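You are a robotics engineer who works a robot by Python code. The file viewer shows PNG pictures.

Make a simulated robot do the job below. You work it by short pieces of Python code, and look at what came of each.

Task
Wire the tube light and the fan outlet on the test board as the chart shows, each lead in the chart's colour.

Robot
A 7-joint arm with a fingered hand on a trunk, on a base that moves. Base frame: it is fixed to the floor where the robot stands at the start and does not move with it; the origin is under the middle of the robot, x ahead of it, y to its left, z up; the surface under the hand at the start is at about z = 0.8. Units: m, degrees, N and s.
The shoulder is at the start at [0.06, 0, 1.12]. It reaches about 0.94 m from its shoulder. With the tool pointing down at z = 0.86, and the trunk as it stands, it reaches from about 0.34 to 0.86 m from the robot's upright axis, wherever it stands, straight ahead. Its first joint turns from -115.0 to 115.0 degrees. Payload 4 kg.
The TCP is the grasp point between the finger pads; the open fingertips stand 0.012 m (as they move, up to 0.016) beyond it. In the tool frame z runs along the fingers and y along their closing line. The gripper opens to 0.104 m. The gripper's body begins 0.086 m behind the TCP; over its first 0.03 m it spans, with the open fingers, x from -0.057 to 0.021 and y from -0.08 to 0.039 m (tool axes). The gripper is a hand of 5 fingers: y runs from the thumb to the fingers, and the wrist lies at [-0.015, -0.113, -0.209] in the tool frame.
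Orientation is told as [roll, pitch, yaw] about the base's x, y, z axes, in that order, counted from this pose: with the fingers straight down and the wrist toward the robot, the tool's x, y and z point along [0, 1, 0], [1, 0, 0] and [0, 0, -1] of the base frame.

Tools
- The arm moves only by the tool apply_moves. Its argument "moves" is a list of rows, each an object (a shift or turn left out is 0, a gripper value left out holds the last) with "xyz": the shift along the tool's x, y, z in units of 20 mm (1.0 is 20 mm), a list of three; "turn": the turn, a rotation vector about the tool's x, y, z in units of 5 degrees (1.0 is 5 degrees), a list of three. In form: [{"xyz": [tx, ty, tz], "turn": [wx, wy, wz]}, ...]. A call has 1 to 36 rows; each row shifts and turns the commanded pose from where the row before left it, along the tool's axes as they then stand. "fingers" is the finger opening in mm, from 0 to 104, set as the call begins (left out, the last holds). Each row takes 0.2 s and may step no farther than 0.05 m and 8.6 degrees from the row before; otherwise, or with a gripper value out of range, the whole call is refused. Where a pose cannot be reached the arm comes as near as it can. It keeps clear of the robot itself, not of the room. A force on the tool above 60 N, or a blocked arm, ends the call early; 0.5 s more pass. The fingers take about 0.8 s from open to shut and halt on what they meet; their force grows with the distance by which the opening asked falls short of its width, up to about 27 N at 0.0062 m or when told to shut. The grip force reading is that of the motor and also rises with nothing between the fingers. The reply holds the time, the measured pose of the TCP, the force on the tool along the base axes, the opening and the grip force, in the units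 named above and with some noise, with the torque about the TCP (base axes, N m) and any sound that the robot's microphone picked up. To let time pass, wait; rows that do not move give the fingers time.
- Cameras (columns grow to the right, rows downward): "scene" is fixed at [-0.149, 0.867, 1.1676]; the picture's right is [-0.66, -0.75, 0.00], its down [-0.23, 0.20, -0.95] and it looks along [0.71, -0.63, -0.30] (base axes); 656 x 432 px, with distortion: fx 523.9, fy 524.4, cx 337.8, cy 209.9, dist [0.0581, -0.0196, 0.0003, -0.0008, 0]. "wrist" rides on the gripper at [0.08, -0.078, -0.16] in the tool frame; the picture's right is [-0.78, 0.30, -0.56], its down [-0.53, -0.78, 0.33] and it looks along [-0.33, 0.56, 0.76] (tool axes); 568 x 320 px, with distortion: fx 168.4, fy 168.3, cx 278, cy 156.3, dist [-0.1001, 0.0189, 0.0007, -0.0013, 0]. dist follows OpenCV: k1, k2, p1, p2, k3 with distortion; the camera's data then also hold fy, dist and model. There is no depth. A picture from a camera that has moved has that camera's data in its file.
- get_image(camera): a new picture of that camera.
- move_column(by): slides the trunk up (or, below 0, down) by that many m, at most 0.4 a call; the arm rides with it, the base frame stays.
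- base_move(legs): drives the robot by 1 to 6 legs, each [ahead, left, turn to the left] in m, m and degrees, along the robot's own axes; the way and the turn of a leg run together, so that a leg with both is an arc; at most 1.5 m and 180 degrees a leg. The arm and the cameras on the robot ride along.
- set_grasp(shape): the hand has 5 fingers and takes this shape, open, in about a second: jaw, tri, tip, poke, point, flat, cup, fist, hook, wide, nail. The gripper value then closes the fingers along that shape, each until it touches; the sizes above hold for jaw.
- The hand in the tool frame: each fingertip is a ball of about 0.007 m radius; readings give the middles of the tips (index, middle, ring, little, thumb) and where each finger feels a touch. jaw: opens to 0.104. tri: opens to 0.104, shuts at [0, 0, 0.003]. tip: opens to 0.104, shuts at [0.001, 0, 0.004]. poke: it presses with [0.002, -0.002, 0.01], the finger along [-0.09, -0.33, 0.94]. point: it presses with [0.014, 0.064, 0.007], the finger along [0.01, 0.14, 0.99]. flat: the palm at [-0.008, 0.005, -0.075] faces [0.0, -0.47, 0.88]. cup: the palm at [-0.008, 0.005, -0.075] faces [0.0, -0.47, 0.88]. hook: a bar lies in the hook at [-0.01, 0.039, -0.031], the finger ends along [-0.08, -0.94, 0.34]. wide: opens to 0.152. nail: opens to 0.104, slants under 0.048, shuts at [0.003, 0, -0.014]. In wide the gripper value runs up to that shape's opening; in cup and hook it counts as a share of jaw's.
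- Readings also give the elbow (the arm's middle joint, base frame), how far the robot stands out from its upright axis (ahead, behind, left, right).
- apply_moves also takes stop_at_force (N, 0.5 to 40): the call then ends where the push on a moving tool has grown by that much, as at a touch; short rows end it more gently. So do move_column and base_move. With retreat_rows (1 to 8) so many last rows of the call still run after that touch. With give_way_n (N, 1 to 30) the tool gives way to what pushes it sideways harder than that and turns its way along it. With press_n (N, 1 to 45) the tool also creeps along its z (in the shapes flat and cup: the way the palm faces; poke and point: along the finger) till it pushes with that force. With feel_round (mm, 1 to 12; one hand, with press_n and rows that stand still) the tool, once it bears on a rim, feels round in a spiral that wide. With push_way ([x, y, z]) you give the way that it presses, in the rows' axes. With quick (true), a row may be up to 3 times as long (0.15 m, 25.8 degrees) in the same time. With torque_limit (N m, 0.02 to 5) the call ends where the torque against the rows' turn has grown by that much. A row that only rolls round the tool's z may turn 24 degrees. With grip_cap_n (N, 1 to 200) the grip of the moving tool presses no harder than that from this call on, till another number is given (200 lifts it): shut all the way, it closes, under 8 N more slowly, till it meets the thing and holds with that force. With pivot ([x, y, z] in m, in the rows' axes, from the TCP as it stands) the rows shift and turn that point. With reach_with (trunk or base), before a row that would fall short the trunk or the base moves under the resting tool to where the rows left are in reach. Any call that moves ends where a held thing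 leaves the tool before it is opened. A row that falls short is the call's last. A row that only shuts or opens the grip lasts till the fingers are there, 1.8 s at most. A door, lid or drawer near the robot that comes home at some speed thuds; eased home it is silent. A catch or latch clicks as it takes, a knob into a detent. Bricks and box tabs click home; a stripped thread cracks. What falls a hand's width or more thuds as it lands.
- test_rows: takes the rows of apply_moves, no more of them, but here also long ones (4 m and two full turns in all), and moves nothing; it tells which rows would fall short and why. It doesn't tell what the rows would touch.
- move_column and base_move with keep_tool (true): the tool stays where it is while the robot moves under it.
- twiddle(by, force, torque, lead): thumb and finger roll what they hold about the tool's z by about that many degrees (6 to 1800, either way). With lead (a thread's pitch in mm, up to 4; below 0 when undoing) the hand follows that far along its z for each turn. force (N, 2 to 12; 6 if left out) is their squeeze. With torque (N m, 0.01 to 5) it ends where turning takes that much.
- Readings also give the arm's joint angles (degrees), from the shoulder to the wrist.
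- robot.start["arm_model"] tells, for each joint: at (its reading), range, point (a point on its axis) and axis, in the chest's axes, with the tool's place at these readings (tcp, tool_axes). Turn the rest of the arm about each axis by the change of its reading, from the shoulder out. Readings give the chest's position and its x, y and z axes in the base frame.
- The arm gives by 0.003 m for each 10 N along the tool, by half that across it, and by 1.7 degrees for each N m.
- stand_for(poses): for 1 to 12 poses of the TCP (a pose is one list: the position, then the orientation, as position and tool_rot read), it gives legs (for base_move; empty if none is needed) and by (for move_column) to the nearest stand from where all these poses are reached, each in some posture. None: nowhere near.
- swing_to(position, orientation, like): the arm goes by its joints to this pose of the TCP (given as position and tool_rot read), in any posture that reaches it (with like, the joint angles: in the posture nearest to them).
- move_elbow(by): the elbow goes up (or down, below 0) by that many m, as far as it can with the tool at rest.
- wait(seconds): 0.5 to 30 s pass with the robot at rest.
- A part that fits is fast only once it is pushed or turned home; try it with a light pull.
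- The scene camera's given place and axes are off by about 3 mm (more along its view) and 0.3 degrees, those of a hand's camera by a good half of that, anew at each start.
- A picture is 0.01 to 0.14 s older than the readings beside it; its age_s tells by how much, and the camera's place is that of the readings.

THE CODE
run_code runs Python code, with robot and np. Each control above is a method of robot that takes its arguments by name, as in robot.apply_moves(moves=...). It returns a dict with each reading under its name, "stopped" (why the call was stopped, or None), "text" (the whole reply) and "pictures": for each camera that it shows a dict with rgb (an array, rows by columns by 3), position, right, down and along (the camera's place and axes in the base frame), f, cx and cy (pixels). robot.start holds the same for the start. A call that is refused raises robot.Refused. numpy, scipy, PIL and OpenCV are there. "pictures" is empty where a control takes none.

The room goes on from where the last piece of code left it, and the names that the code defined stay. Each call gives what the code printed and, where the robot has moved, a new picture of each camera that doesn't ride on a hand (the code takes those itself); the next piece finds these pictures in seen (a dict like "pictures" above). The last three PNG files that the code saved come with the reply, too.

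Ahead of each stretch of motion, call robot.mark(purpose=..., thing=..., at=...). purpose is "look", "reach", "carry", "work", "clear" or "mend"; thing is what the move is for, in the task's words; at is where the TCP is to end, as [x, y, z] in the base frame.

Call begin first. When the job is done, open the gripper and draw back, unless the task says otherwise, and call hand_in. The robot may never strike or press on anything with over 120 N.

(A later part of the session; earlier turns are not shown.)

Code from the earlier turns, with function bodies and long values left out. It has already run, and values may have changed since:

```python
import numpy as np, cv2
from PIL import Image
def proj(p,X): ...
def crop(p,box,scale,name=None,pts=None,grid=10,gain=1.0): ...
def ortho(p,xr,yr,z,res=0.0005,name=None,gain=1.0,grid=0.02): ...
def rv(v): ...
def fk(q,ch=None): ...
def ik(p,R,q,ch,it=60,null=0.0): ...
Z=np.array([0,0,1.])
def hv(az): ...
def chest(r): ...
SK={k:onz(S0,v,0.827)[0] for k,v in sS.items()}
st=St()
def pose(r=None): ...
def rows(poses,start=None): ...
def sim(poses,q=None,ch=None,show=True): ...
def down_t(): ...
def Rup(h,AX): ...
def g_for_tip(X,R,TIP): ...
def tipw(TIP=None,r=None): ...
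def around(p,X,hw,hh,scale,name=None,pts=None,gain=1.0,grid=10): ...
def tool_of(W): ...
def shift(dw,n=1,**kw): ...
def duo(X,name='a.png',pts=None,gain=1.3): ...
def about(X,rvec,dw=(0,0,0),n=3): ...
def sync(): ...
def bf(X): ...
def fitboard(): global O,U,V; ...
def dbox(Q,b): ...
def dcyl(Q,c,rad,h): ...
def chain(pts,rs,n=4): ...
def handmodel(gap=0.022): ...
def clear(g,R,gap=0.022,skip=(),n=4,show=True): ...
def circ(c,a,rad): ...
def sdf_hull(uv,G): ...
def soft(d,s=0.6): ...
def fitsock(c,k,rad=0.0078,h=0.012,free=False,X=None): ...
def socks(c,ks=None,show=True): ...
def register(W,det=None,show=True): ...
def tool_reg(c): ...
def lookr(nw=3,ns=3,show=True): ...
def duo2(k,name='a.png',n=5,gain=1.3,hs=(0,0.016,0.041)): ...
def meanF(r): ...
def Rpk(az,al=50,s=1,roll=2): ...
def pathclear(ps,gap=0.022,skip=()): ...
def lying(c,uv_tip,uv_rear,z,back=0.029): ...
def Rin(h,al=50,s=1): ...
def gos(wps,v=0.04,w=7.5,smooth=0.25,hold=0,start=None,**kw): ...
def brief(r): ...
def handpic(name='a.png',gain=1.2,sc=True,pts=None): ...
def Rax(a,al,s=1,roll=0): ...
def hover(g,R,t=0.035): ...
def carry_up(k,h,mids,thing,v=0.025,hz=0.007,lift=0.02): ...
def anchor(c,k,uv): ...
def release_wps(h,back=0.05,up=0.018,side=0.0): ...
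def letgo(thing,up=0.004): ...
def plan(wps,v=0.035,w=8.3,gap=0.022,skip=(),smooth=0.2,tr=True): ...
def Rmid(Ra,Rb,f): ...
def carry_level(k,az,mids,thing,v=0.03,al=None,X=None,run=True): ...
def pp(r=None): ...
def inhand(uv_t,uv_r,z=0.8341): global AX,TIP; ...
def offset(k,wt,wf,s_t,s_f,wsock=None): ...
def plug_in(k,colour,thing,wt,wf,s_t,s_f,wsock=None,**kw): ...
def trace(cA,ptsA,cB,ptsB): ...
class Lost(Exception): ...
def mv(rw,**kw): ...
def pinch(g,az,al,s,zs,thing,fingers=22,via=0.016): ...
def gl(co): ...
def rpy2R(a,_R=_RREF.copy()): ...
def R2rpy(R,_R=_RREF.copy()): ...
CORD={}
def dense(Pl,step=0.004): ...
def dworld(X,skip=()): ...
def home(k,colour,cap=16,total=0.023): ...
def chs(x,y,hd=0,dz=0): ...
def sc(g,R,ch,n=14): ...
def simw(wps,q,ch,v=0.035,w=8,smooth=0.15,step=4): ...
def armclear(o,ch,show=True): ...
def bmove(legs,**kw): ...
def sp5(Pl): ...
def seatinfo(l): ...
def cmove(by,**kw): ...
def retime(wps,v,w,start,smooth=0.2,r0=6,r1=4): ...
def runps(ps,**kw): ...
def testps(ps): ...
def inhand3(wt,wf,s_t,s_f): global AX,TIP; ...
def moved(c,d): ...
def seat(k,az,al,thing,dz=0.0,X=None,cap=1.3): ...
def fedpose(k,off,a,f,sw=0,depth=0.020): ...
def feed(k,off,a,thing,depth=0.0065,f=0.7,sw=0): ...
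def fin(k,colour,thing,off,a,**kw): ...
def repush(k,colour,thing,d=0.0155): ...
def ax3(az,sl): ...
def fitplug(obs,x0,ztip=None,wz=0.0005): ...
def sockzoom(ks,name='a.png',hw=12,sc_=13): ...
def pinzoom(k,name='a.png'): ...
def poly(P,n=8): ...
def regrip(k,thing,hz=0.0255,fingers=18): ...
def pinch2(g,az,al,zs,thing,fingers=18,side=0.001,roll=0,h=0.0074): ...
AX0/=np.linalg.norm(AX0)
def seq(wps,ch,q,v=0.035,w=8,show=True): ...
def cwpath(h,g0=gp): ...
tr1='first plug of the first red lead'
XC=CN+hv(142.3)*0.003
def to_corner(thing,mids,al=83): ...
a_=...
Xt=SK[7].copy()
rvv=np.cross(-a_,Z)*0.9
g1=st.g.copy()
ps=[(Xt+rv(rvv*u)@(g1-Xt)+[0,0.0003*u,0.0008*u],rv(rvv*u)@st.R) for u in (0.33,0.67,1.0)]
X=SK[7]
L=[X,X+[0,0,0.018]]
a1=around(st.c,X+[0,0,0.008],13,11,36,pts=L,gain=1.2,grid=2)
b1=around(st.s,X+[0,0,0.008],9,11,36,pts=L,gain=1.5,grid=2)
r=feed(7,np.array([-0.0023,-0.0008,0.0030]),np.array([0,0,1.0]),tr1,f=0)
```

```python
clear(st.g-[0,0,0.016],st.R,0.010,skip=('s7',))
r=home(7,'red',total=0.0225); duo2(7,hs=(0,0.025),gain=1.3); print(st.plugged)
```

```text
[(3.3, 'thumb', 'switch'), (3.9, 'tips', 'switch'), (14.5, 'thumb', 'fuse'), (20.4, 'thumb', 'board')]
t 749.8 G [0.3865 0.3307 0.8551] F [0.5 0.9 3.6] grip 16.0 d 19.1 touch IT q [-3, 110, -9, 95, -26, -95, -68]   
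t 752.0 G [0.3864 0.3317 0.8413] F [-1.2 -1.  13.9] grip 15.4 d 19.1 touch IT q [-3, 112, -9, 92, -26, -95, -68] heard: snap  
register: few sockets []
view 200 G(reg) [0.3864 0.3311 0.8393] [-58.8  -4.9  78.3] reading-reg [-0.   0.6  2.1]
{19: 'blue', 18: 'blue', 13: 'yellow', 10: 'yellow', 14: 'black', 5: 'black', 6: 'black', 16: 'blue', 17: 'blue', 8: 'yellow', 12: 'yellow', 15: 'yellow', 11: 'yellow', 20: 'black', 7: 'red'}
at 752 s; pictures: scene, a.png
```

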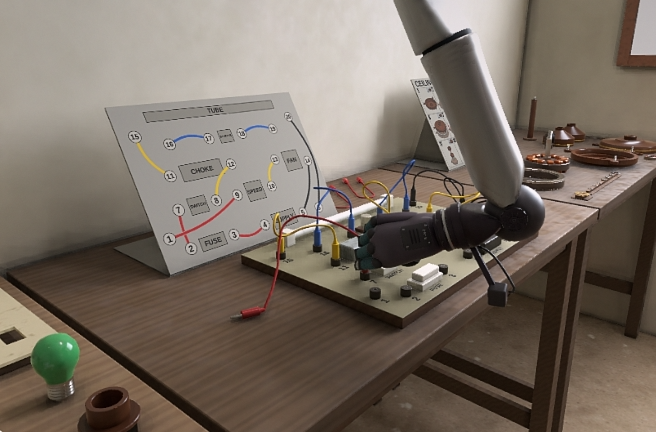

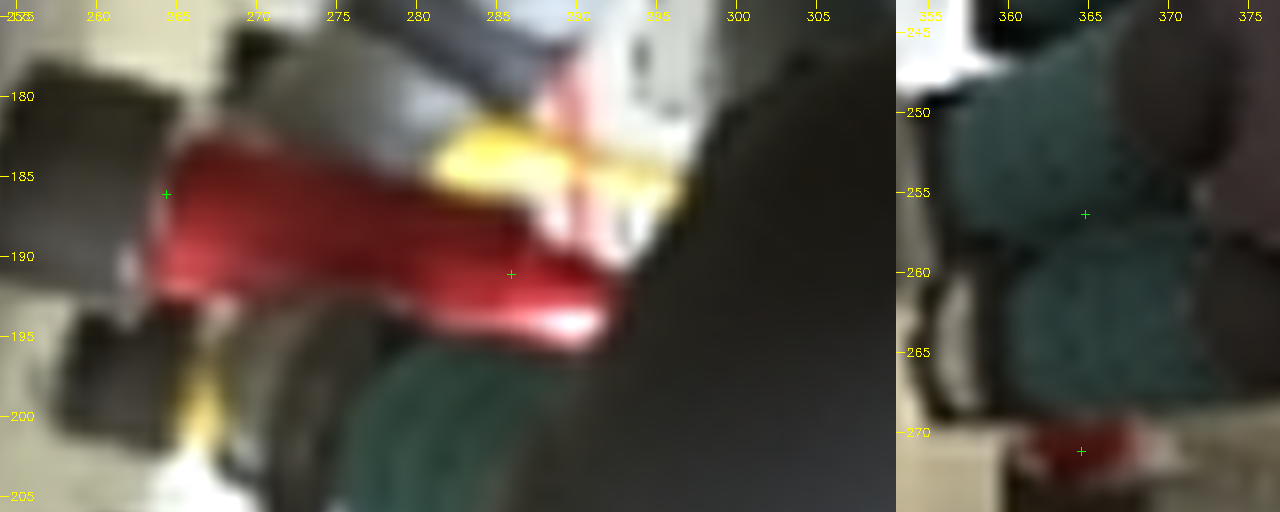

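```python
def with_plugs(ks,f):
    old=dict(st.plugged)
    try:
        for k in ks: st.plugged[k]='x'
        return f()
    finally:
        st.plugged.clear(); st.plugged.update(old)
def seatscan(k,azs,al=52):
    for az_ in azs: print('  seat',k,az_,clear(SK[k]+[0,0,0.0056],Rpk(az_,al),0.008,skip=('s%d'%k,),show=False)[:3])
def insscan(k,hs):
    for h in hs: print('  ins',k,h,clear(SK[k]+[0,0,0.012],Rup(h,AX0),0.012,skip=('s%d'%k,),show=False)[:3])
print('now (7 in)'); seatscan(1,range(100,280,25)); insscan(2,range(120,240,25))
print('7,1 in'); with_plugs([1],lambda:(seatscan(2,range(75,260,25)),seatscan(3,range(75,280,25)),insscan(9,range(160,230,15))))
print('7,1,9 in'); with_plugs([1,9],lambda:(seatscan(3,range(75,280,25)),insscan(2,range(140,240,20))))
print('7,2 in'); with_plugs([2],lambda:(insscan(1,range(80,200,20))))
print('all but 3,4'); with_plugs([1,2,9],lambda:(insscan(4,range(130,240,20)),insscan(3,range(150,270,20))))
print('all but 3'); with_plugs([1,2,9,4],lambda:(seatscan(3,range(75,330,25)),insscan(3,range(150,270,20))))
print('all but 4'); with_plugs([1,2,9,3],lambda:(seatscan(4,range(75,330,25)),insscan(4,range(130,240,20))))
```

```text
mb', 'board'), (25.6, 'tips', 's2')]
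  ins 2 120 [(6.9, 'tips', 'fuse'), (16.9, 'index', 's1'), (20.4, 'thumb', 'fuse')]
  ins 2 145 [(2.0, 'tips', 'fuse'), (11.1, 'thumb', 'fuse'), (19.8, 'index', 's1')]
  ins 2 170 [(-1.1, 'tips', 'fuse'), (3.3, 'thumb', 'fuse'), (22.4, 'tips', 's1')]
  ins 2 195 [(-1.7, 'tips', 'fuse'), (1.6, 'thumb', 'fuse'), (24.1, 'index', 'board')]
  ins 2 220 [(0.2, 'tips', 'fuse'), (1.6, 'thumb', 'fuse'), (24.1, 'index', 'board')]
7,1 in
  seat 2 75 [(-3.5, 'curl', 'fuse'), (0.1, 'index', 'fuse'), (8.4, 'tips', 'fuse')]
  seat 2 100 [(-2.8, 'curl', 'fuse'), (3.8, 'thumb', 'fuse'), (8.1, 'index', 'fuse')]
  seat 2 125 [(-0.1, 'thumb', 'fuse'), (3.7, 'curl', 'fuse'), (5.8, 'curl', 'switch')]
  seat 2 150 [(-0.1, 'thumb', 'fuse'), (0.1, 'curl', 'p7'), (2.1, 'tips', 'fuse')]
  seat 2 175 [(-7.6, 'curl', 'p1'), (-7.4, 'curl', 'p7'), (-6.8, 'index', 'p1')]
  seat 2 200 [(-7.4, 'curl', 'p1'), (0.2, 'thumb', 'fuse'), (0.7, 'tips', 'fuse')]
  seat 2 225 [(-8.7, 'curl', 'p1'), (3.2, 'tips', 'fuse'), (6.6, 'thumb', 'fuse')]
  seat 2 250 [(-2.8, 'curl', 'p1'), (7.3, 'tips', 'fuse'), (9.8, 'thumb', 'p1')]
  seat 3 75 [(8.3, 'tips', 'fuse'), (11.9, 'curl', 's4'), (17.3, 'thumb', 'fuse')]
  seat 3 100 [(12.2, 'tips', 'fuse'), (18.6, 'curl', 's4'), (19.0, 'index', 'fuse')]
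  seat 3 125 [(8.0, 'tips', 'fuse'), (10.6, 'index', 'fuse'), (19.6, 'curl', 's9')]
  seat 3 150 [(2.1, 'index', 'fuse'), (4.5, 'tips', 'fuse'), (11.7, 'curl', 'p8')]
  seat 3 175 [(-8.1, 'curl', 'p8'), (-5.5, 'curl', 'y812'), (-4.9, 'palm', 'y812')]
  seat 3 200 [(-9.5, 'palm', 'y812'), (-8.5, 'wrist', 'y812'), (-3.5, 'index', 'fuse')]
  seat 3 225 [(-7.8, 'wrist', 'y812'), (-3.5, 'curl', 'fuse'), (-3.5, 'index', 'fuse')]
  seat 3 250 [(-3.5, 'curl', 'fuse'), (-1.0, 'index', 'fuse'), (7.6, 'tips', 'fuse')]
  seat 3 275 [(-3.1, 'curl', 'fuse'), (5.3, 'thumb', 'fuse'), (6.4, 'index', 'fuse')]
  ins 9 160 [(1.5, 'curl', 'p8'), (3.2, 'index', 'p8'), (4.6, 'curl', 'y812')]
  ins 9 175 [(6.7, 'curl', 'p8'), (8.1, 'tips', 'speed'), (10.6, 'curl', 'y812')]
  ins 9 190 [(7.2, 'thumb', 'knob'), (7.9, 'tips', 'speed'), (12.6, 'thumb', 'speed')]
  ins 9 205 [(5.1, 'thumb', 'knob'), (8.3, 'tips', 'speed'), (12.6, 'thumb', 'speed')]
  ins 9 220 [(4.5, 'thumb', 'knob'), (9.4, 'tips', 'speed'), (9.7, 'cam', 'p5')]
7,1,9 in
  seat 3 75 [(8.3, 'tips', 'fuse'), (11.9, 'curl', 's4'), (17.3, 'thumb', 'fuse')]
  seat 3 100 [(12.2, 'tips', 'fuse'), (18.6, 'curl', 's4'), (19.0, 'index', 'fuse')]
  seat 3 125 [(8.0, 'tips', 'fuse'), (8.5, 'curl', 'p9'), (10.6, 'index', 'fuse')]
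  seat 3 150 [(-5.6, 'curl', 'p9'), (-1.7, 'palm', 'p9'), (2.1, 'index', 'fuse')]
  seat 3 175 [(-8.1, 'curl', 'p8'), (-5.5, 'curl', 'y812'), (-4.9, 'palm', 'y812')]
  seat 3 200 [(-9.5, 'palm', 'y812'), (-8.5, 'wrist', 'y812'), (-3.5, 'index', 'fuse')]
  seat 3 225 [(-7.8, 'wrist', 'y812'), (-3.5, 'curl', 'fuse'), (-3.5, 'index', 'fuse')]
  seat 3 250 [(-3.5, 'curl', 'fuse'), (-1.0, 'index', 'fuse'), (7.6, 'tips', 'fuse')]
  seat 3 275 [(-3.1, 'curl', 'fuse'), (5.3, 'thumb', 'fuse'), (6.4, 'index', 'fuse')]
  ins 2 140 [(2.8, 'tips', 'fuse'), (4.2, 'curl', 'p1'), (10.7, 'index', 'p1')]
  ins 2 160 [(-0.2, 'tips', 'fuse'), (5.9, 'thumb', 'fuse'), (18.0, 'curl', 'p1')]
  ins 2 180 [(-1.7, 'tips', 'fuse'), (1.9, 'thumb', 'fuse'), (22.7, 'tips', 'p1')]
  ins 2 200 [(-1.5, 'tips', 'fuse'), (1.6, 'thumb', 'fuse'), (24.1, 'index', 'board')]
  ins 2 220 [(0.2, 'tips', 'fuse'), (1.6, 'thumb', 'fuse'), (24.1, 'index', 'board')]
7,2 in
  ins 1 80 [(24.1, 'index', 'board'), (25.6, 'thumb', 'board'), (28.8, 'tips', 'p2')]
  ins 1 100 [(24.1, 'index', 'board'), (24.2, 'tips', 'p2'), (24.6, 'tips', 's2')]
  ins 1 120 [(20.5, 'tips', 'p2'), (21.2, 'tips', 's2'), (24.1, 'index', 'board')]
  ins 1 140 [(14.4, 'thumb', 'p2'), (18.5, 'tips', 'p2'), (19.4, 'tips', 's2')]
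  ins 1 160 [(5.9, 'thumb', 'p2'), (17.0, 'thumb', 's2'), (18.7, 'tips', 'p2')]
  ins 1 180 [(-4.8, 'thumb', 'p2'), (15.6, 'thumb', 's2'), (21.2, 'tips', 'p2')]
all but 3,4
  ins 4 130 [(8.8, 'tips', 'supply'), (17.8, 'thumb', 'supply'), (24.1, 'index', 'board')]
  ins 4 150 [(5.2, 'tips', 'supply'), (9.2, 'thumb', 'supply'), (24.1, 'index', 'board')]
  ins 4 170 [(2.1, 'thumb', 'supply'), (2.9, 'tips', 'supply'), (24.1, 'index', 'board')]
  ins 4 190 [(0.6, 'thumb', 'supply'), (2.2, 'tips', 'supply'), (24.1, 'index', 'board')]
  ins 4 210 [(0.6, 'thumb', 'supply'), (3.1, 'tips', 'supply'), (24.1, 'index', 'board')]
  ins 4 230 [(0.6, 'thumb', 'supply'), (5.7, 'tips', 'supply'), (23.5, 'curl', 'supply')]
  ins 3 150 [(0.1, 'index', 'fuse'), (3.2, 'tips', 'fuse'), (18.6, 'curl', 'fuse')]
  ins 3 170 [(0.1, 'index', 'fuse'), (1.1, 'tips', 'fuse'), (19.2, 'curl', 'fuse')]
  ins 3 190 [(0.1, 'index', 'fuse'), (0.4, 'tips', 'fuse'), (19.8, 'curl', 'fuse')]
  ins 3 210 [(1.1, 'tips', 'fuse'), (2.2, 'index', 'fuse'), (22.7, 'curl', 'fuse')]
  ins 3 230 [(3.2, 'tips', 'fuse'), (8.6, 'index', 'fuse'), (24.1, 'index', 'board')]
  ins 3 250 [(-13.9, 'cam', 'p5'), (-11.7, 'cam', 'k5'), (6.5, 'tips', 'fuse')]
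all but 3
  seat 3 75 [(-3.9, 'curl', 'p4'), (4.3, 'palm', 'p4'), (8.3, 'tips', 'fuse')]
  seat 3 100 [(2.8, 'curl', 'p4'), (4.6, 'palm', 'p4'), (12.2, 'tips', 'fuse')]
  seat 3 125 [(8.0, 'tips', 'fuse'), (8.5, 'curl', 'p9'), (10.6, 'index', 'fuse')]
  seat 3 150 [(-5.6, 'curl', 'p9'), (-1.7, 'palm', 'p9'), (2.1, 'index', 'fuse')]
  seat 3 175 [(-8.1, 'curl', 'p8'), (-5.5, 'curl', 'y812'), (-4.9, 'palm', 'y812')]
  seat 3 200 [(-9.5, 'palm', 'y812'), (-8.5, 'wrist', 'y812'), (-3.5, 'index', 'fuse')]
  seat 3 225 [(-7.8, 'wrist', 'y812'), (-3.5, 'curl', 'fuse'), (-3.5, 'index', 'fuse')]
  seat 3 250 [(-3.5, 'curl', 'fuse'), (-1.0, 'index', 'fuse'), (7.6, 'tips', 'fuse')]
  seat 3 275 [(-3.1, 'curl', 'fuse'), (3.5, 'palm', 'p2'), (4.4, 'curl', 'p2')]
  seat 3 300 [(-0.0, 'thumb', 'fuse'), (1.3, 'curl', 'fuse'), (6.7, 'tips', 'fuse')]
  seat 3 325 [(-0.1, 'thumb', 'fuse'), (2.7, 'tips', 'fuse'), (11.5, 'curl', 'fuse')]
  ins 3 150 [(0.1, 'index', 'fuse'), (3.2, 'tips', 'fuse'), (18.6, 'curl', 'fuse')]
  ins 3 170 [(0.1, 'index', 'fuse'), (1.1, 'tips', 'fuse'), (19.2, 'curl', 'fuse')]
  ins 3 190 [(0.1, 'index', 'fuse'), (0.4, 'tips', 'fuse'), (19.8, 'curl', 'fuse')]
  ins 3 210 [(1.1, 'tips', 'fuse'), (2.2, 'index', 'fuse'), (22.7, 'curl', 'fuse')]
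  ins 3 230 [(3.2, 'tips', 'fuse'), (8.6, 'index', 'fuse'), (14.2, 'thumb', 'p4')]
  ins 3 250 [(-13.9, 'cam', 'p5'), (-11.7, 'cam', 'k5'), (4.9, 'thumb', 'p4')]
all but 4
  seat 4 75 [(-4.5, 'curl', 'supply'), (3.3, 'index', 'supply'), (12.4, 'tips', 'supply')]
  seat 4 100 [(-3.8, 'curl', 'supply'), (4.8, 'thumb', 'supply'), (8.7, 'palm', 'k5')]
  seat 4 125 [(-0.3, 'thumb', 'supply'), (-0.1, 'curl', 'supply'), (1.3, 'palm', 'k5')]
  seat 4 150 [(-2.2, 'curl', 'knob'), (-1.1, 'thumb', 'supply'), (1.8, 'palm', 'y1013')]
  seat 4 175 [(-1.0, 'thumb', 'supply'), (-0.8, 'curl', 'knob'), (4.3, 'tips', 'supply')]
  seat 4 200 [(-9.6, 'curl', 'p9'), (-1.7, 'palm', 'p9'), (0.8, 'thumb', 'supply')]
  seat 4 225 [(7.2, 'tips', 'supply'), (7.8, 'thumb', 'supply'), (8.1, 'curl', 'p9')]
  seat 4 250 [(-7.5, 'wrist', 'y812'), (-0.5, 'curl', 'p3'), (10.2, 'palm', 'p3')]
  seat 4 275 [(0.2, 'palm', 'p3'), (0.3, 'curl', 'p3'), (16.3, 'tips', 'supply')]
  seat 4 300 [(12.8, 'tips', 'supply'), (14.5, 'curl', 'p3'), (15.3, 'index', 'supply')]
  seat 4 325 [(6.8, 'index', 'supply'), (9.1, 'tips', 'supply'), (20.5, 'index', 'board')]
  ins 4 130 [(6.8, 'index', 'p3'), (8.8, 'tips', 'supply'), (17.8, 'thumb', 'supply')]
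  ins 4 150 [(5.2, 'tips', 'supply'), (9.2, 'thumb', 'supply'), (21.8, 'index', 'p3')]
  ins 4 170 [(2.1, 'thumb', 'supply'), (2.9, 'tips', 'supply'), (24.1, 'index', 'board')]
  ins 4 190 [(0.6, 'thumb', 'supply'), (2.2, 'tips', 'supply'), (24.1, 'index', 'board')]
  ins 4 210 [(0.6, 'thumb', 'supply'), (3.1, 'tips', 'supply'), (24.1, 'index', 'board')]
  ins 4 230 [(0.6, 'thumb', 'supply'), (5.7, 'tips', 'supply'), (23.5, 'curl', 'supply')]
at 752 s; pictures: none, as the robot has not moved
```

```python
g0=st.g+[0,0,0.004]; Rt=Rpk(115,85,1,0)
wps=[(g0+hv(168)*0.02+[0,0,0.016],st.R),(np.array([0.335,0.335,0.92]),Rmid(st.R,Rt,0.1)),(np.array([0.37,0.32,1.02]),Rmid(st.R,Rt,0.5)),(np.array([0.55,0.29,1.09]),Rt)]
ps=retime(wps,0.032,8,(g0,st.R),smooth=0.1,r0=3,r1=2); o=sim(ps); pathclear(ps[2:],0.02,skip=('p7',)); armclear(o,chest(st.r)); print(np.abs(o[:,5]).min())
tr2='second red lead'
if testps(ps):
    robot.mark(purpose='clear',thing=tr1,at=[0.55,0.29,1.09])
    mv(shift([0,0,0.006],1),fingers=17); st.g=g0
    runps(ps); lookr(2,3); crop(st.s,(200,170,480,350),5,'a.png',grid=20,gain=1.1); crop(st.c,(60,60,420,320),3,'b.png',grid=20)
```

```text
sim n 16 end [ 40.  65.  41.  95. -49.   7.  -2.   0.] min [ -2.  57.  -8.  93. -49. -96. -77.   0.] max [ 40. 111.  41. 128. -27.   7.  -1.   0.]
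path clearance [(37.9, 'tips', 'switch', 0), (59.4, 'tips', 'fuse', 1), (83.9, 'tips', 'fuse', 2)]
arm clearance [(118, 'fuse', 0), (124, 'table', 0), (125, 'board', 0)] elbow end [0.25  0.09  1.552]
3.7406715198217846
every row is in reach
t 752.9 G [0.3853 0.3307 0.8453] F [ 0.5  0.1 -0.2] grip 0.1 d 32.9  q [-3, 111, -9, 93, -26, -95, -68]   
t 757.5 G [0.5527 0.2898 1.0905] F [ 0.4 -0.3 -1.1] grip 0.0 d 32.8  q [44, 69, 48, 95, -72, 13, 16]   
register: few sockets []
view 201 G(reg) [0.5516 0.2898 1.0887] [ 5.   0.2 24.9] reading-reg [ 1.  -0.   1.7]
at 757 s; pictures: scene, a.png, b.png
```

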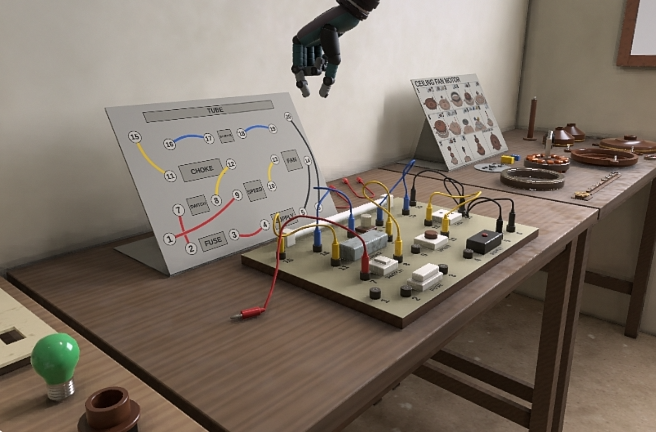

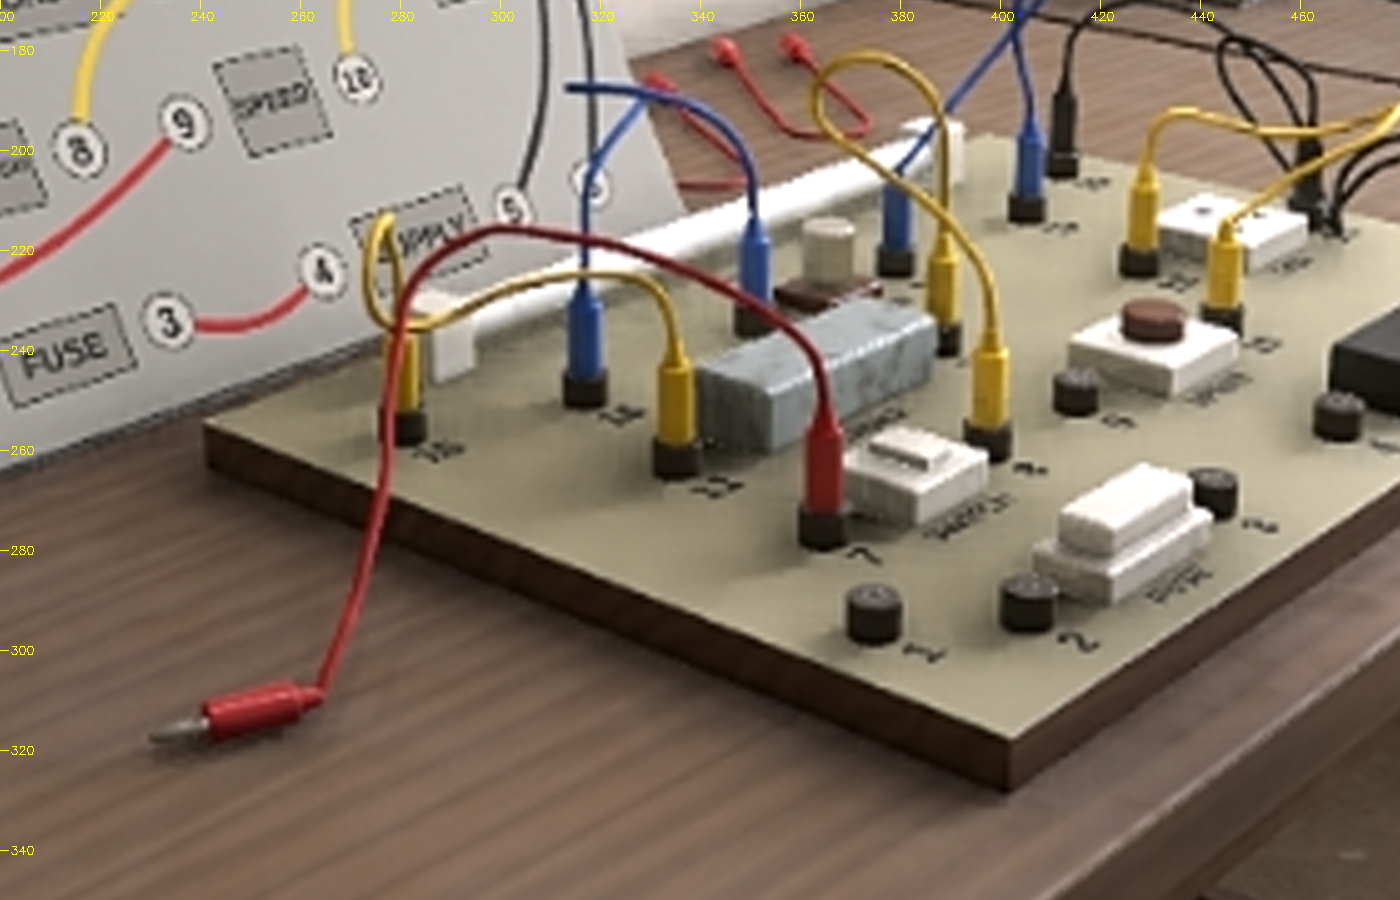

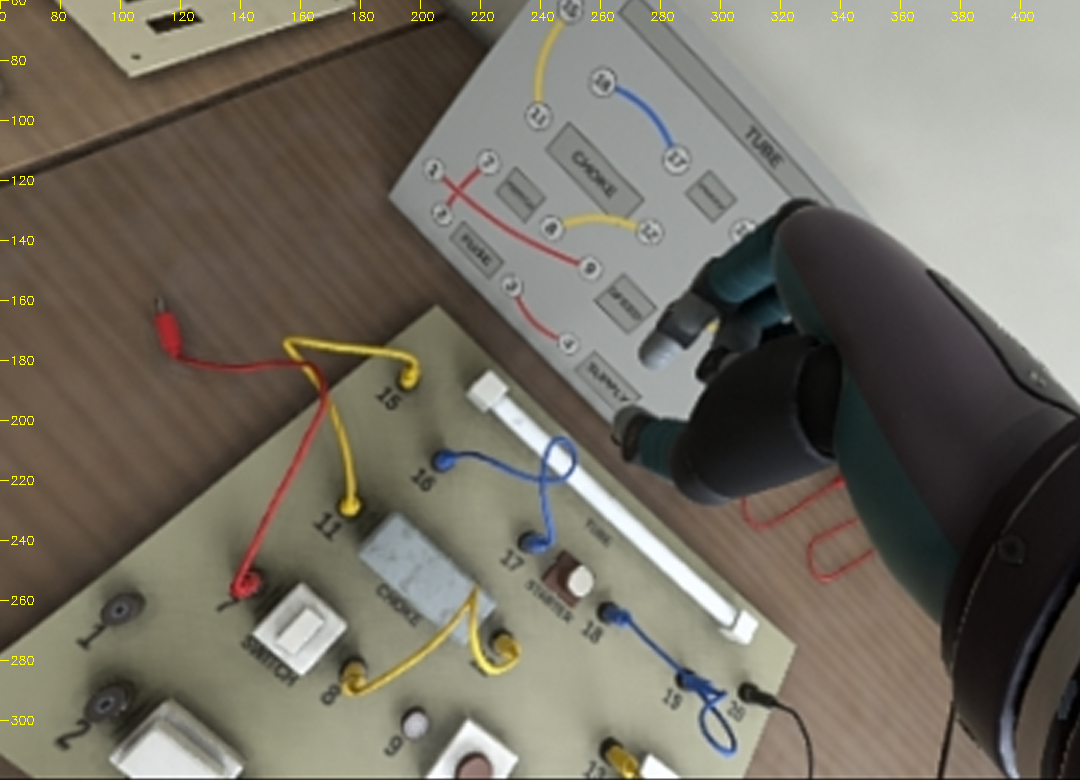

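```python
T=trace(st.c,[(140,254),(155,222),(167,195),(163,183),(145,182),(128,181),(119,178)],st.s,[(365,251),(362,240),(348,229),(325,219),(300,216),(288,220),(281,229),(277,255),(272,285),(264,309)]); print(np.round(T,3))
CORD['r7']=poly([SK[7]+[0,0,0.035]]+T[:,:3].tolist())
robot.mark(purpose='reach',thing=tr2,at=[0.755,-0.052,0.812])
bmove([[0.146,-0.352,0]]); cmove(-0.08); lookr(4,2)
ortho(st.c,(0.40,0.95),(-0.34,0.16),0.802,res=0.0007,name='a.png',gain=1.2,grid=0.04); print(st.r['elbow'])
```

```text
[[0.388 0.331 0.878 0.   ]
 [0.435 0.357 0.904 0.   ]
 [0.474 0.384 0.908 0.   ]
 [0.486 0.426 0.834 0.   ]
 [0.46  0.447 0.837 0.   ]
 [0.439 0.438 0.918 0.   ]
 [0.431 0.455 0.905 0.   ]]
t 760.0 G [ 0.7009 -0.0616  1.0904] F [-0.5  0.6  0.4] grip 0.1 d 32.8  q [44, 68, 48, 95, -72, 13, 16]   
[0.0909, -0.066, 0.3] [0.0955, -0.0618, 1.3995] None
t 761.5 G [ 0.7027 -0.0632  1.0104] F [-0.3 -0.4  0.5] grip 0.1 d 32.8  q [44, 68, 48, 95, -72, 13, 16]   
[0.0954, -0.0631, 1.3191] None
register: few sockets []
view 202 G(reg) [ 0.7032 -0.0617  1.0093] [ 5.   0.2 24.8] reading-reg [-0.5 -1.5  1.1]
[0.389, -0.2874, 1.4487]
at 761 s; pictures: scene, a.png
```

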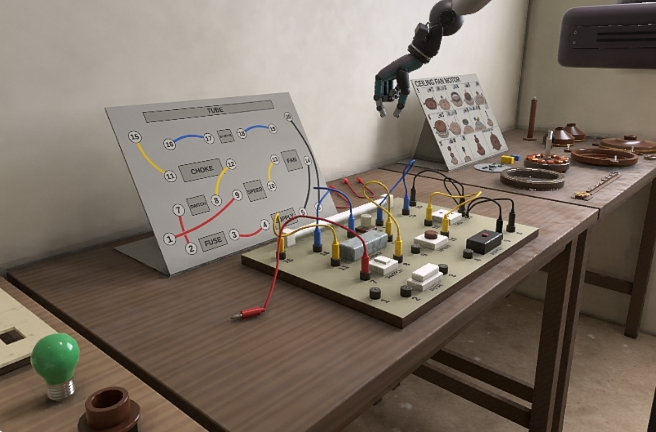

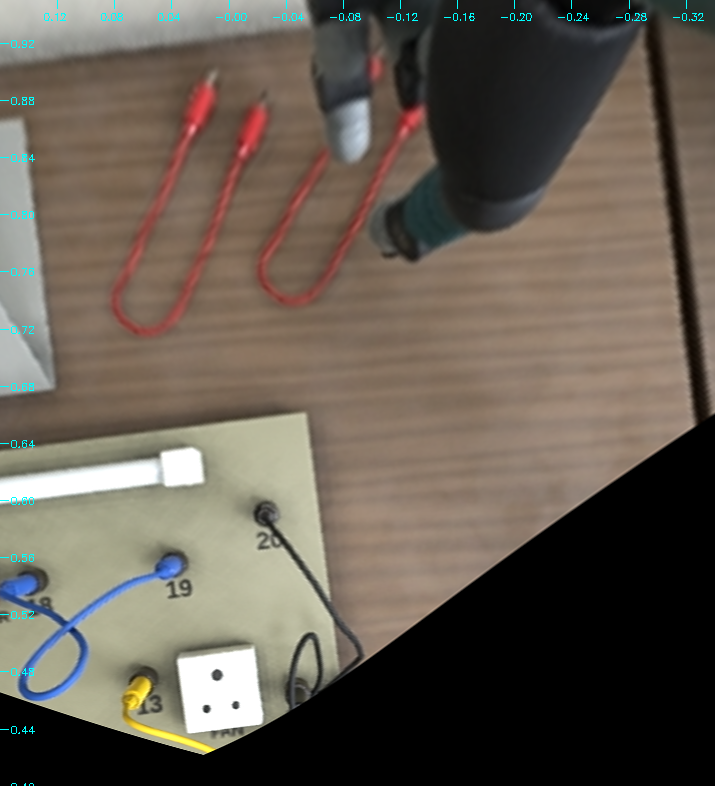

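```python
Rd=Rpk(112,86,1,0); zd=0.8095
wE=[(np.array([0.766,-0.049,0.85]),Rd),(np.array([0.768,-0.05,zd+0.002]),Rd)]
Rd2=Rpk(70,86,1,0)
wD=[(np.array([0.738,-0.062,zd]),Rd),(np.array([0.70,-0.115,zd]),Rd),(np.array([0.62,-0.20,zd]),Rmid(Rd,Rd2,0.4)),(np.array([0.52,-0.255,zd]),Rd2)]
wP=[(np.array([0.53,-0.25,0.85]),Rd2),(np.array([0.64,-0.17,0.84]),Rpk(38,83,1,0)),(np.array([0.63,-0.15,0.85]),Rpk(100,83,1,0)),(XC+[0,0,0.02],Rpk(142,83)),(XC+[0,0,0.006],Rpk(142,52))]
ch=chest(st.r); q=np.array(st.r['joint angles'],float); p_,R_=pose()
for n in (0,6,12):
    q1=q.copy()
    for _ in range(n):
        q1[2]-=4; q1,e=ik(p_,R_,q1,ch,it=10,null=0.0)
    print(n,np.round(q1).astype(int),np.round(fk(q1,ch)[2][3],3))
    W=[('now',st.g,st.R)]+[('w%d'%i,)+w for i,w in enumerate(wE+wD+wP)]; seq(W,ch,q1)
```

```text
0 [ 44  68  48  95 -72  13  16] [ 0.39  -0.288  1.448]
w0         [30, 91, 40, 68, -76, 7, 16, 0] err 0 margin 60 (159, 'k6')
w1         [31, 98, 43, 62, -75, 8, 10, 0] err 0 margin 57 (132, 'k6')
w2         [26, 91, 27, 69, -74, -4, 22, 0] err 0 margin 64 (120, 'k6')
w3         [33, 89, 25, 75, -77, -8, 21, 0] err 0 margin 65 (141, 'k6')
w4         [33, 82, 7, 90, -43, -27, 7, 0] err 0 margin 62 (173, 'k6')
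w5         [36, 82, 0, 105, -19, -43, 4, 0] err 0 margin 47 (176, 'table')
w6         [35, 75, 0, 109, -18, -41, 4, 0] err 0 margin 43 (216, 'table')
w7         [8, 77, 1, 96, 43, -33, 2, 0] err 0 margin 43 (114, 'k6')
w8         [37, 78, 18, 94, -43, -20, 0, 0] err 0 margin 53 (176, 'k6')
w9         [52, 106, 63, 77, -70, 33, -40, 0] err 0 margin 49 (150, 'k6')
w10        [38, 118, 77, 38, -45, 69, -57, 0] err 0 margin 36 (139, 'table')
6 [ 43  67  47  94 -65  11  11] [ 0.392 -0.282  1.453]
w0         [29, 90, 38, 68, -69, 6, 12, 0] err 0 margin 60 (159, 'k6')
w1         [30, 97, 41, 62, -70, 7, 7, 0] err 0 margin 58 (132, 'k6')
w2         [27, 91, 29, 69, -68, -3, 15, 0] err 0 margin 64 (120, 'k6')
w3         [36, 90, 29, 75, -73, -5, 13, 0] err 0 margin 64 (141, 'k6')
w4         [34, 83, 8, 90, -43, -26, 6, 0] err 0 margin 62 (173, 'k6')
w5         [37, 82, 0, 105, -19, -43, 3, 0] err 0 margin 47 (176, 'table')
w6         [36, 75, 1, 109, -18, -41, 3, 0] err 0 margin 43 (216, 'table')
w7         [9, 77, 2, 96, 43, -34, 1, 0] err 0 margin 43 (114, 'k6')
w8         [38, 78, 18, 94, -43, -19, -1, 0] err 0 margin 53 (176, 'k6')
w9         [51, 106, 62, 77, -69, 32, -40, 0] err 0 margin 49 (150, 'k6')
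w10        [38, 118, 77, 38, -44, 69, -58, 0] err 0 margin 36 (139, 'table')
12 [ 42  66  45  94 -61  10   7] [ 0.395 -0.275  1.459]
w0         [28, 90, 37, 68, -63, 5, 7, 0] err 0 margin 60 (159, 'k6')
w1         [29, 97, 39, 62, -65, 6, 3, 0] err 0 margin 58 (132, 'k6')
w2         [28, 92, 30, 69, -64, -2, 9, 0] err 0 margin 63 (120, 'k6')
w3         [38, 91, 31, 75, -69, -3, 6, 0] err 0 margin 64 (141, 'k6')
w4         [35, 83, 9, 90, -42, -25, 4, 0] err 0 margin 62 (173, 'k6')
w5         [38, 82, 1, 105, -19, -43, 1, 0] err 0 margin 47 (176, 'table')
w6         [37, 75, 2, 109, -17, -41, 1, 0] err 0 margin 43 (216, 'table')
w7         [10, 77, 4, 96, 44, -34, -1, 0] err 0 margin 43 (114, 'k6')
w8         [39, 79, 19, 94, -42, -18, -4, 0] err 0 margin 53 (176, 'k6')
w9         [51, 105, 62, 77, -67, 32, -41, 0] err 0 margin 50 (150, 'k6')
w10        [38, 117, 76, 38, -43, 69, -58, 0] err 0 margin 36 (139, 'table')
at 761 s; pictures: none, as the robot has not moved
```

```python
ps=retime(wE,0.035,8,(st.g,st.R),smooth=0.1,r0=1,r1=3); pathclear(ps,0.004)
if testps(ps):
    runps(ps,fingers=4); lookr(3,2)
    Image.fromarray(around(st.c,st.g,60,45,8,gain=1.2)).save('a.png')
```

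```text
path clearance [(16.8, 'index', 'table', 7), (22.6, 'index', 'table', 6), (40.0, 'index', 'table', 5)]
every row is in reach
t 763.5 G [ 0.7668 -0.0506  0.8108] F [ 0.9 -0.7 -0.1] grip 0.1 d 19.7  q [31, 98, 43, 62, -77, 8, 11]   
register: few sockets []
view 203 G(reg) [ 0.767  -0.0494  0.809 ] [ 4.   0.1 21.9] reading-reg [-0.3 -1.2  1.9]
at 763 s; pictures: scene, a.png
```

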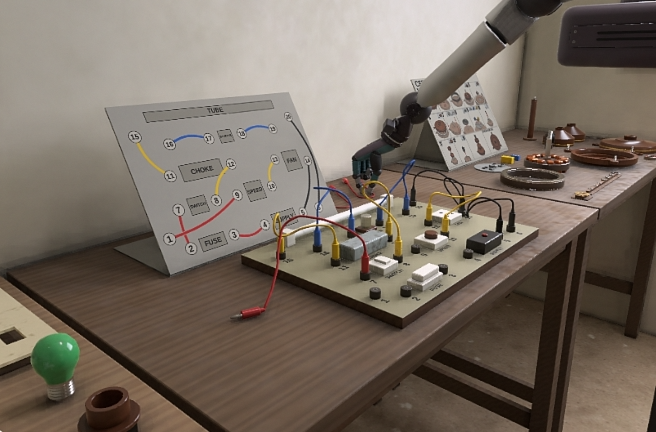

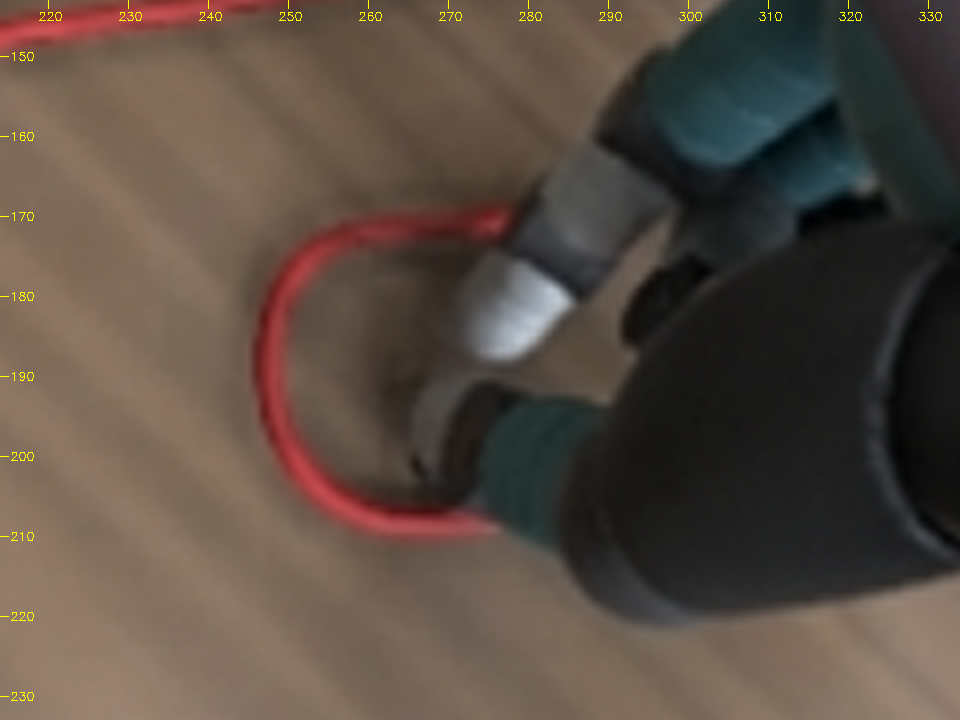

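```python
robot.mark(purpose='work',thing=tr2+', draw it out by its bend',at=[0.52,-0.255,0.812])
z_=st.g[2]; wD=[(np.r_[w[0][:2],z_],w[1]) for w in wD]
ps=retime(wD,0.016,6,(st.g,st.R),smooth=0.15,r0=3,r1=3); print(len(ps)); pathclear(ps,0.004)
r=mv([{'xyz':[0,0,0]}]*2+rows(ps,start=(st.g,st.R)),press_n=2); print(r['text'].split('\n')[-1]); lookr(3,2)
ortho(st.c,(0.40,0.95),(-0.34,0.16),0.802,res=0.0007,name='a.png',gain=1.2,grid=0.04); crop(st.c,(160,60,440,300),3.5,'b.png',grid=20)
```

```text
24
path clearance [(14.2, 'index', 'table', 0), (14.2, 'index', 'table', 1), (14.2, 'index', 'table', 2)]
t 769.3 G [ 0.5207 -0.2596  0.8081] F [2.3 1.2 2. ] grip 0.1 d 19.7 touch T q [37, 82, 0, 104, -20, -43, 3]   
chest axes: [[1.0, 0.006, -0.0014], [-0.006, 1.0, 0.0003], [0.0014, -0.0003, 1.0]]
register: few sockets []
view 204 G(reg) [ 0.5216 -0.2574  0.8075] [  4.2  -0.2 -19.9] reading-reg [-0.8 -2.1  0.6]
at 769 s; pictures: scene, a.png, b.png
```

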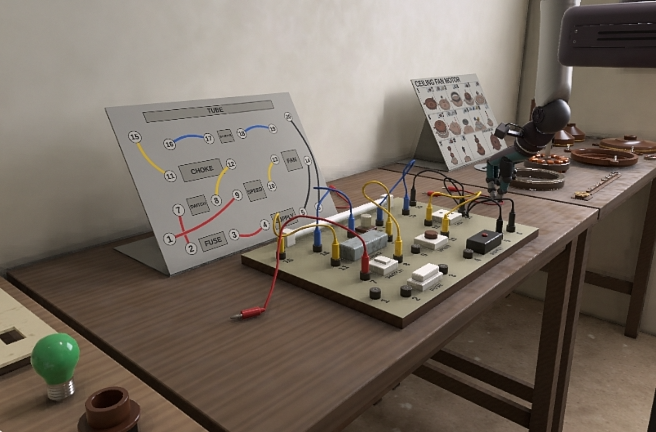

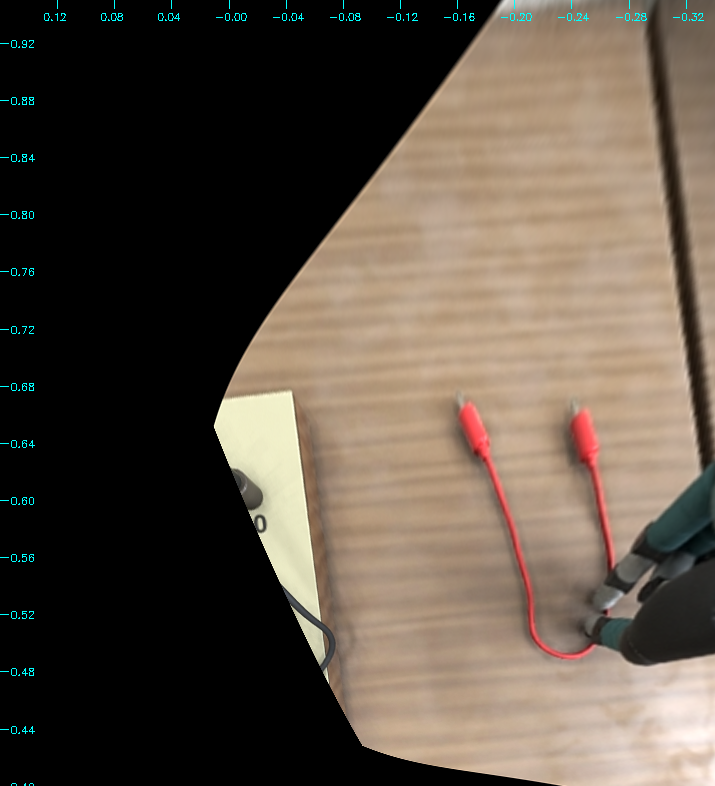

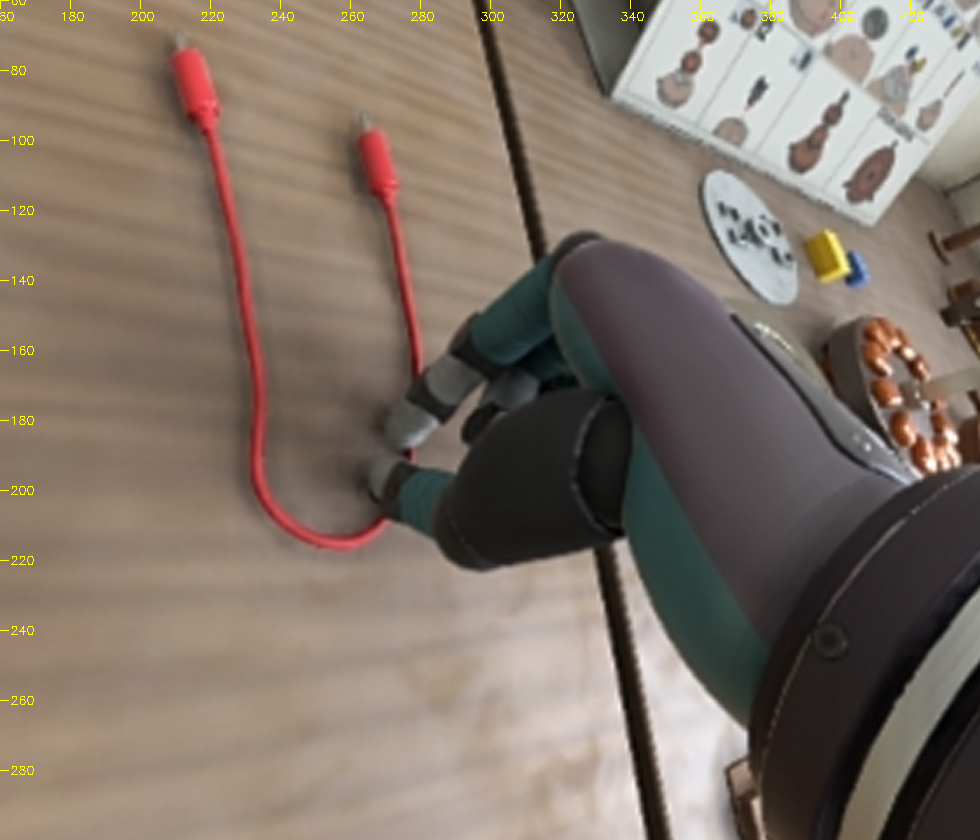

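```python
tr2a='first plug of the second red lead'
g,az=lying(st.c,(211,70),(217.5,91),0.8062,back=0.032)
Rh=Rpk(az,83,1,0); gh=hover(g+[0,0,0.002],Rh,0.035)
robot.mark(purpose='reach',thing=tr2a,at=[float(x) for x in g])
ps=retime([(st.g+[0.002,0.002,0.02],st.R),(st.g+[0.03,0.025,0.045],Rmid(st.R,Rh,0.25)),(gh,Rh)],0.025,8,(st.g,st.R),smooth=0.08,r0=2,r1=2); o=sim(ps); pathclear(ps[2:],0.018); clear(np.r_[g[:2],0.807],Rh,0.018)
if testps(ps):
    runps(ps[:3]); runps(ps[3:],fingers=18) if False else None
```

```text
az 23.9 len 35.4 pinch [ 0.6406 -0.173   0.8062]
sim n 10 end [  5.  78.   4.  91.  68. -36.  -7.   0.] min [  5.  75.   0.  91. -19. -43.  -7.   0.] max [ 37.  82.   4. 109.  68. -36.   4.   0.]
path clearance [(44.9, 'index', 'table', 7), (45.5, 'index', 'table', 6), (47.4, 'index', 'table', 5)]
[(12.3, 'index', 'table'), (16.5, 'thumb', 'table'), (27.8, 'curl', 'table'), (55.9, 'wrist', 'k6')]
every row is in reach
t 770.7 G [ 0.5386 -0.2424  0.8418] F [-0.5  0.   0. ] grip 0.0 d 19.7  q [32, 77, 2, 108, -8, -42, 4]
at 771 s; pictures: scene
```

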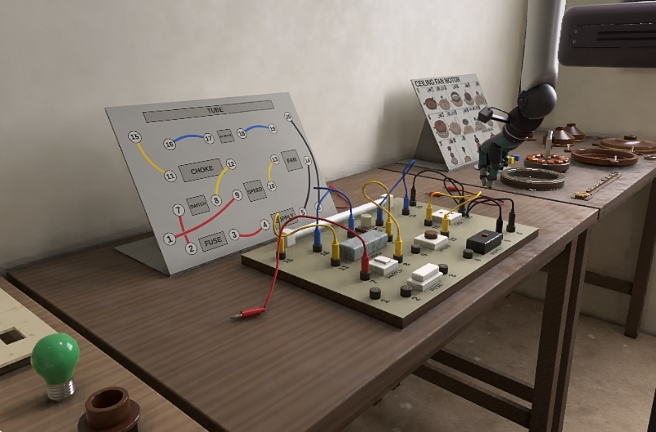

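```python
runps(ps[3:],fingers=18); lookr(4,2)
Image.fromarray(around(st.c,g,45,32,12,gain=1.2)).save('a.png')
```

```text
t 773.5 G [ 0.6438 -0.1589  0.8378] F [ 0.1  0.5 -0.5] grip 0.0 d 32.6  q [6, 78, 5, 92, 67, -36, -7]   
register: few sockets []
view 205 G(reg) [ 0.6455 -0.1592  0.8366] [  6.8  -0.1 -66.1] reading-reg [-1.7  0.4  1.2]
at 774 s; pictures: scene, a.png
```

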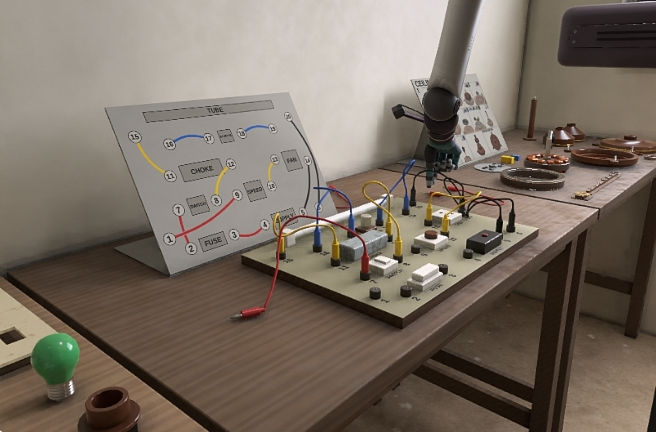

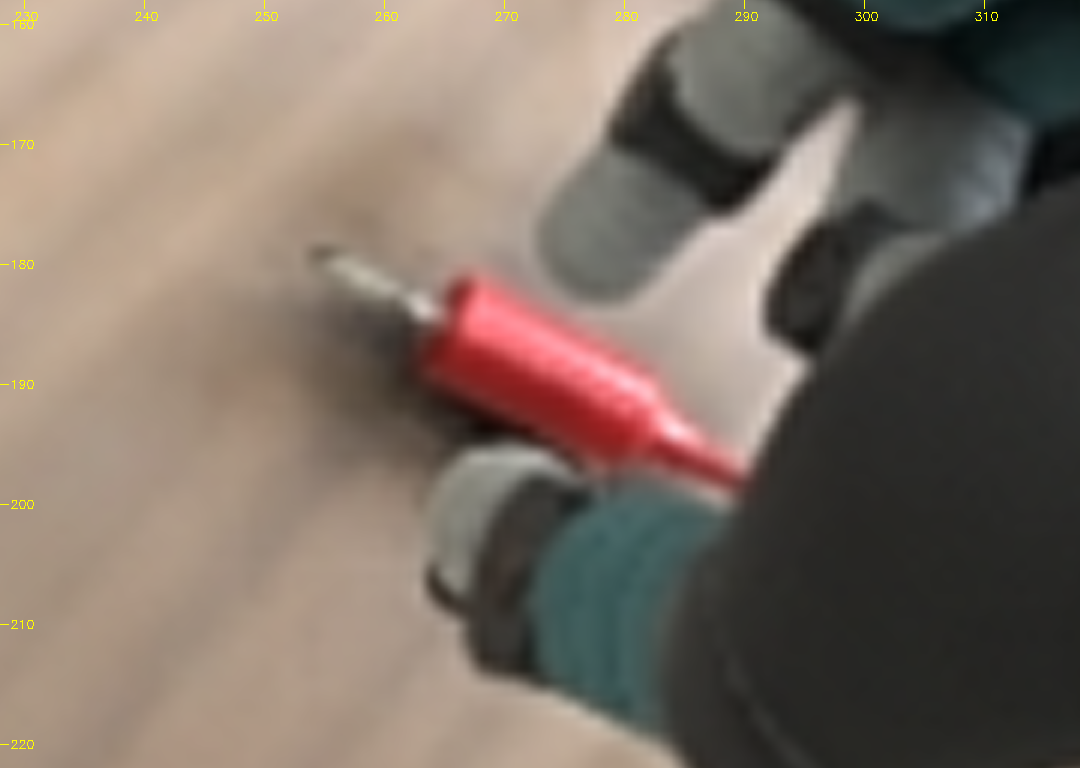

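```python
g,az=lying(st.c,(254.2,178.9),(281,192.6),0.8062,back=0.032)
Image.fromarray(around(st.c,np.r_[g[:2],0.8062],60,40,10,gain=1.2,pts=np.array([g,g+hv(az)*0.032]))).save('a.png')
print(st.g,st.plugged)
```

```text
az 24.5 len 42.0 pinch [ 0.6387 -0.176   0.8062]
[ 0.6455 -0.1592  0.8366] {19: 'blue', 18: 'blue', 13: 'yellow', 10: 'yellow', 14: 'black', 5: 'black', 6: 'black', 16: 'blue', 17: 'blue', 8: 'yellow', 12: 'yellow', 15: 'yellow', 11: 'yellow', 20: 'black', 7: 'red'}
at 774 s; pictures: a.png
```

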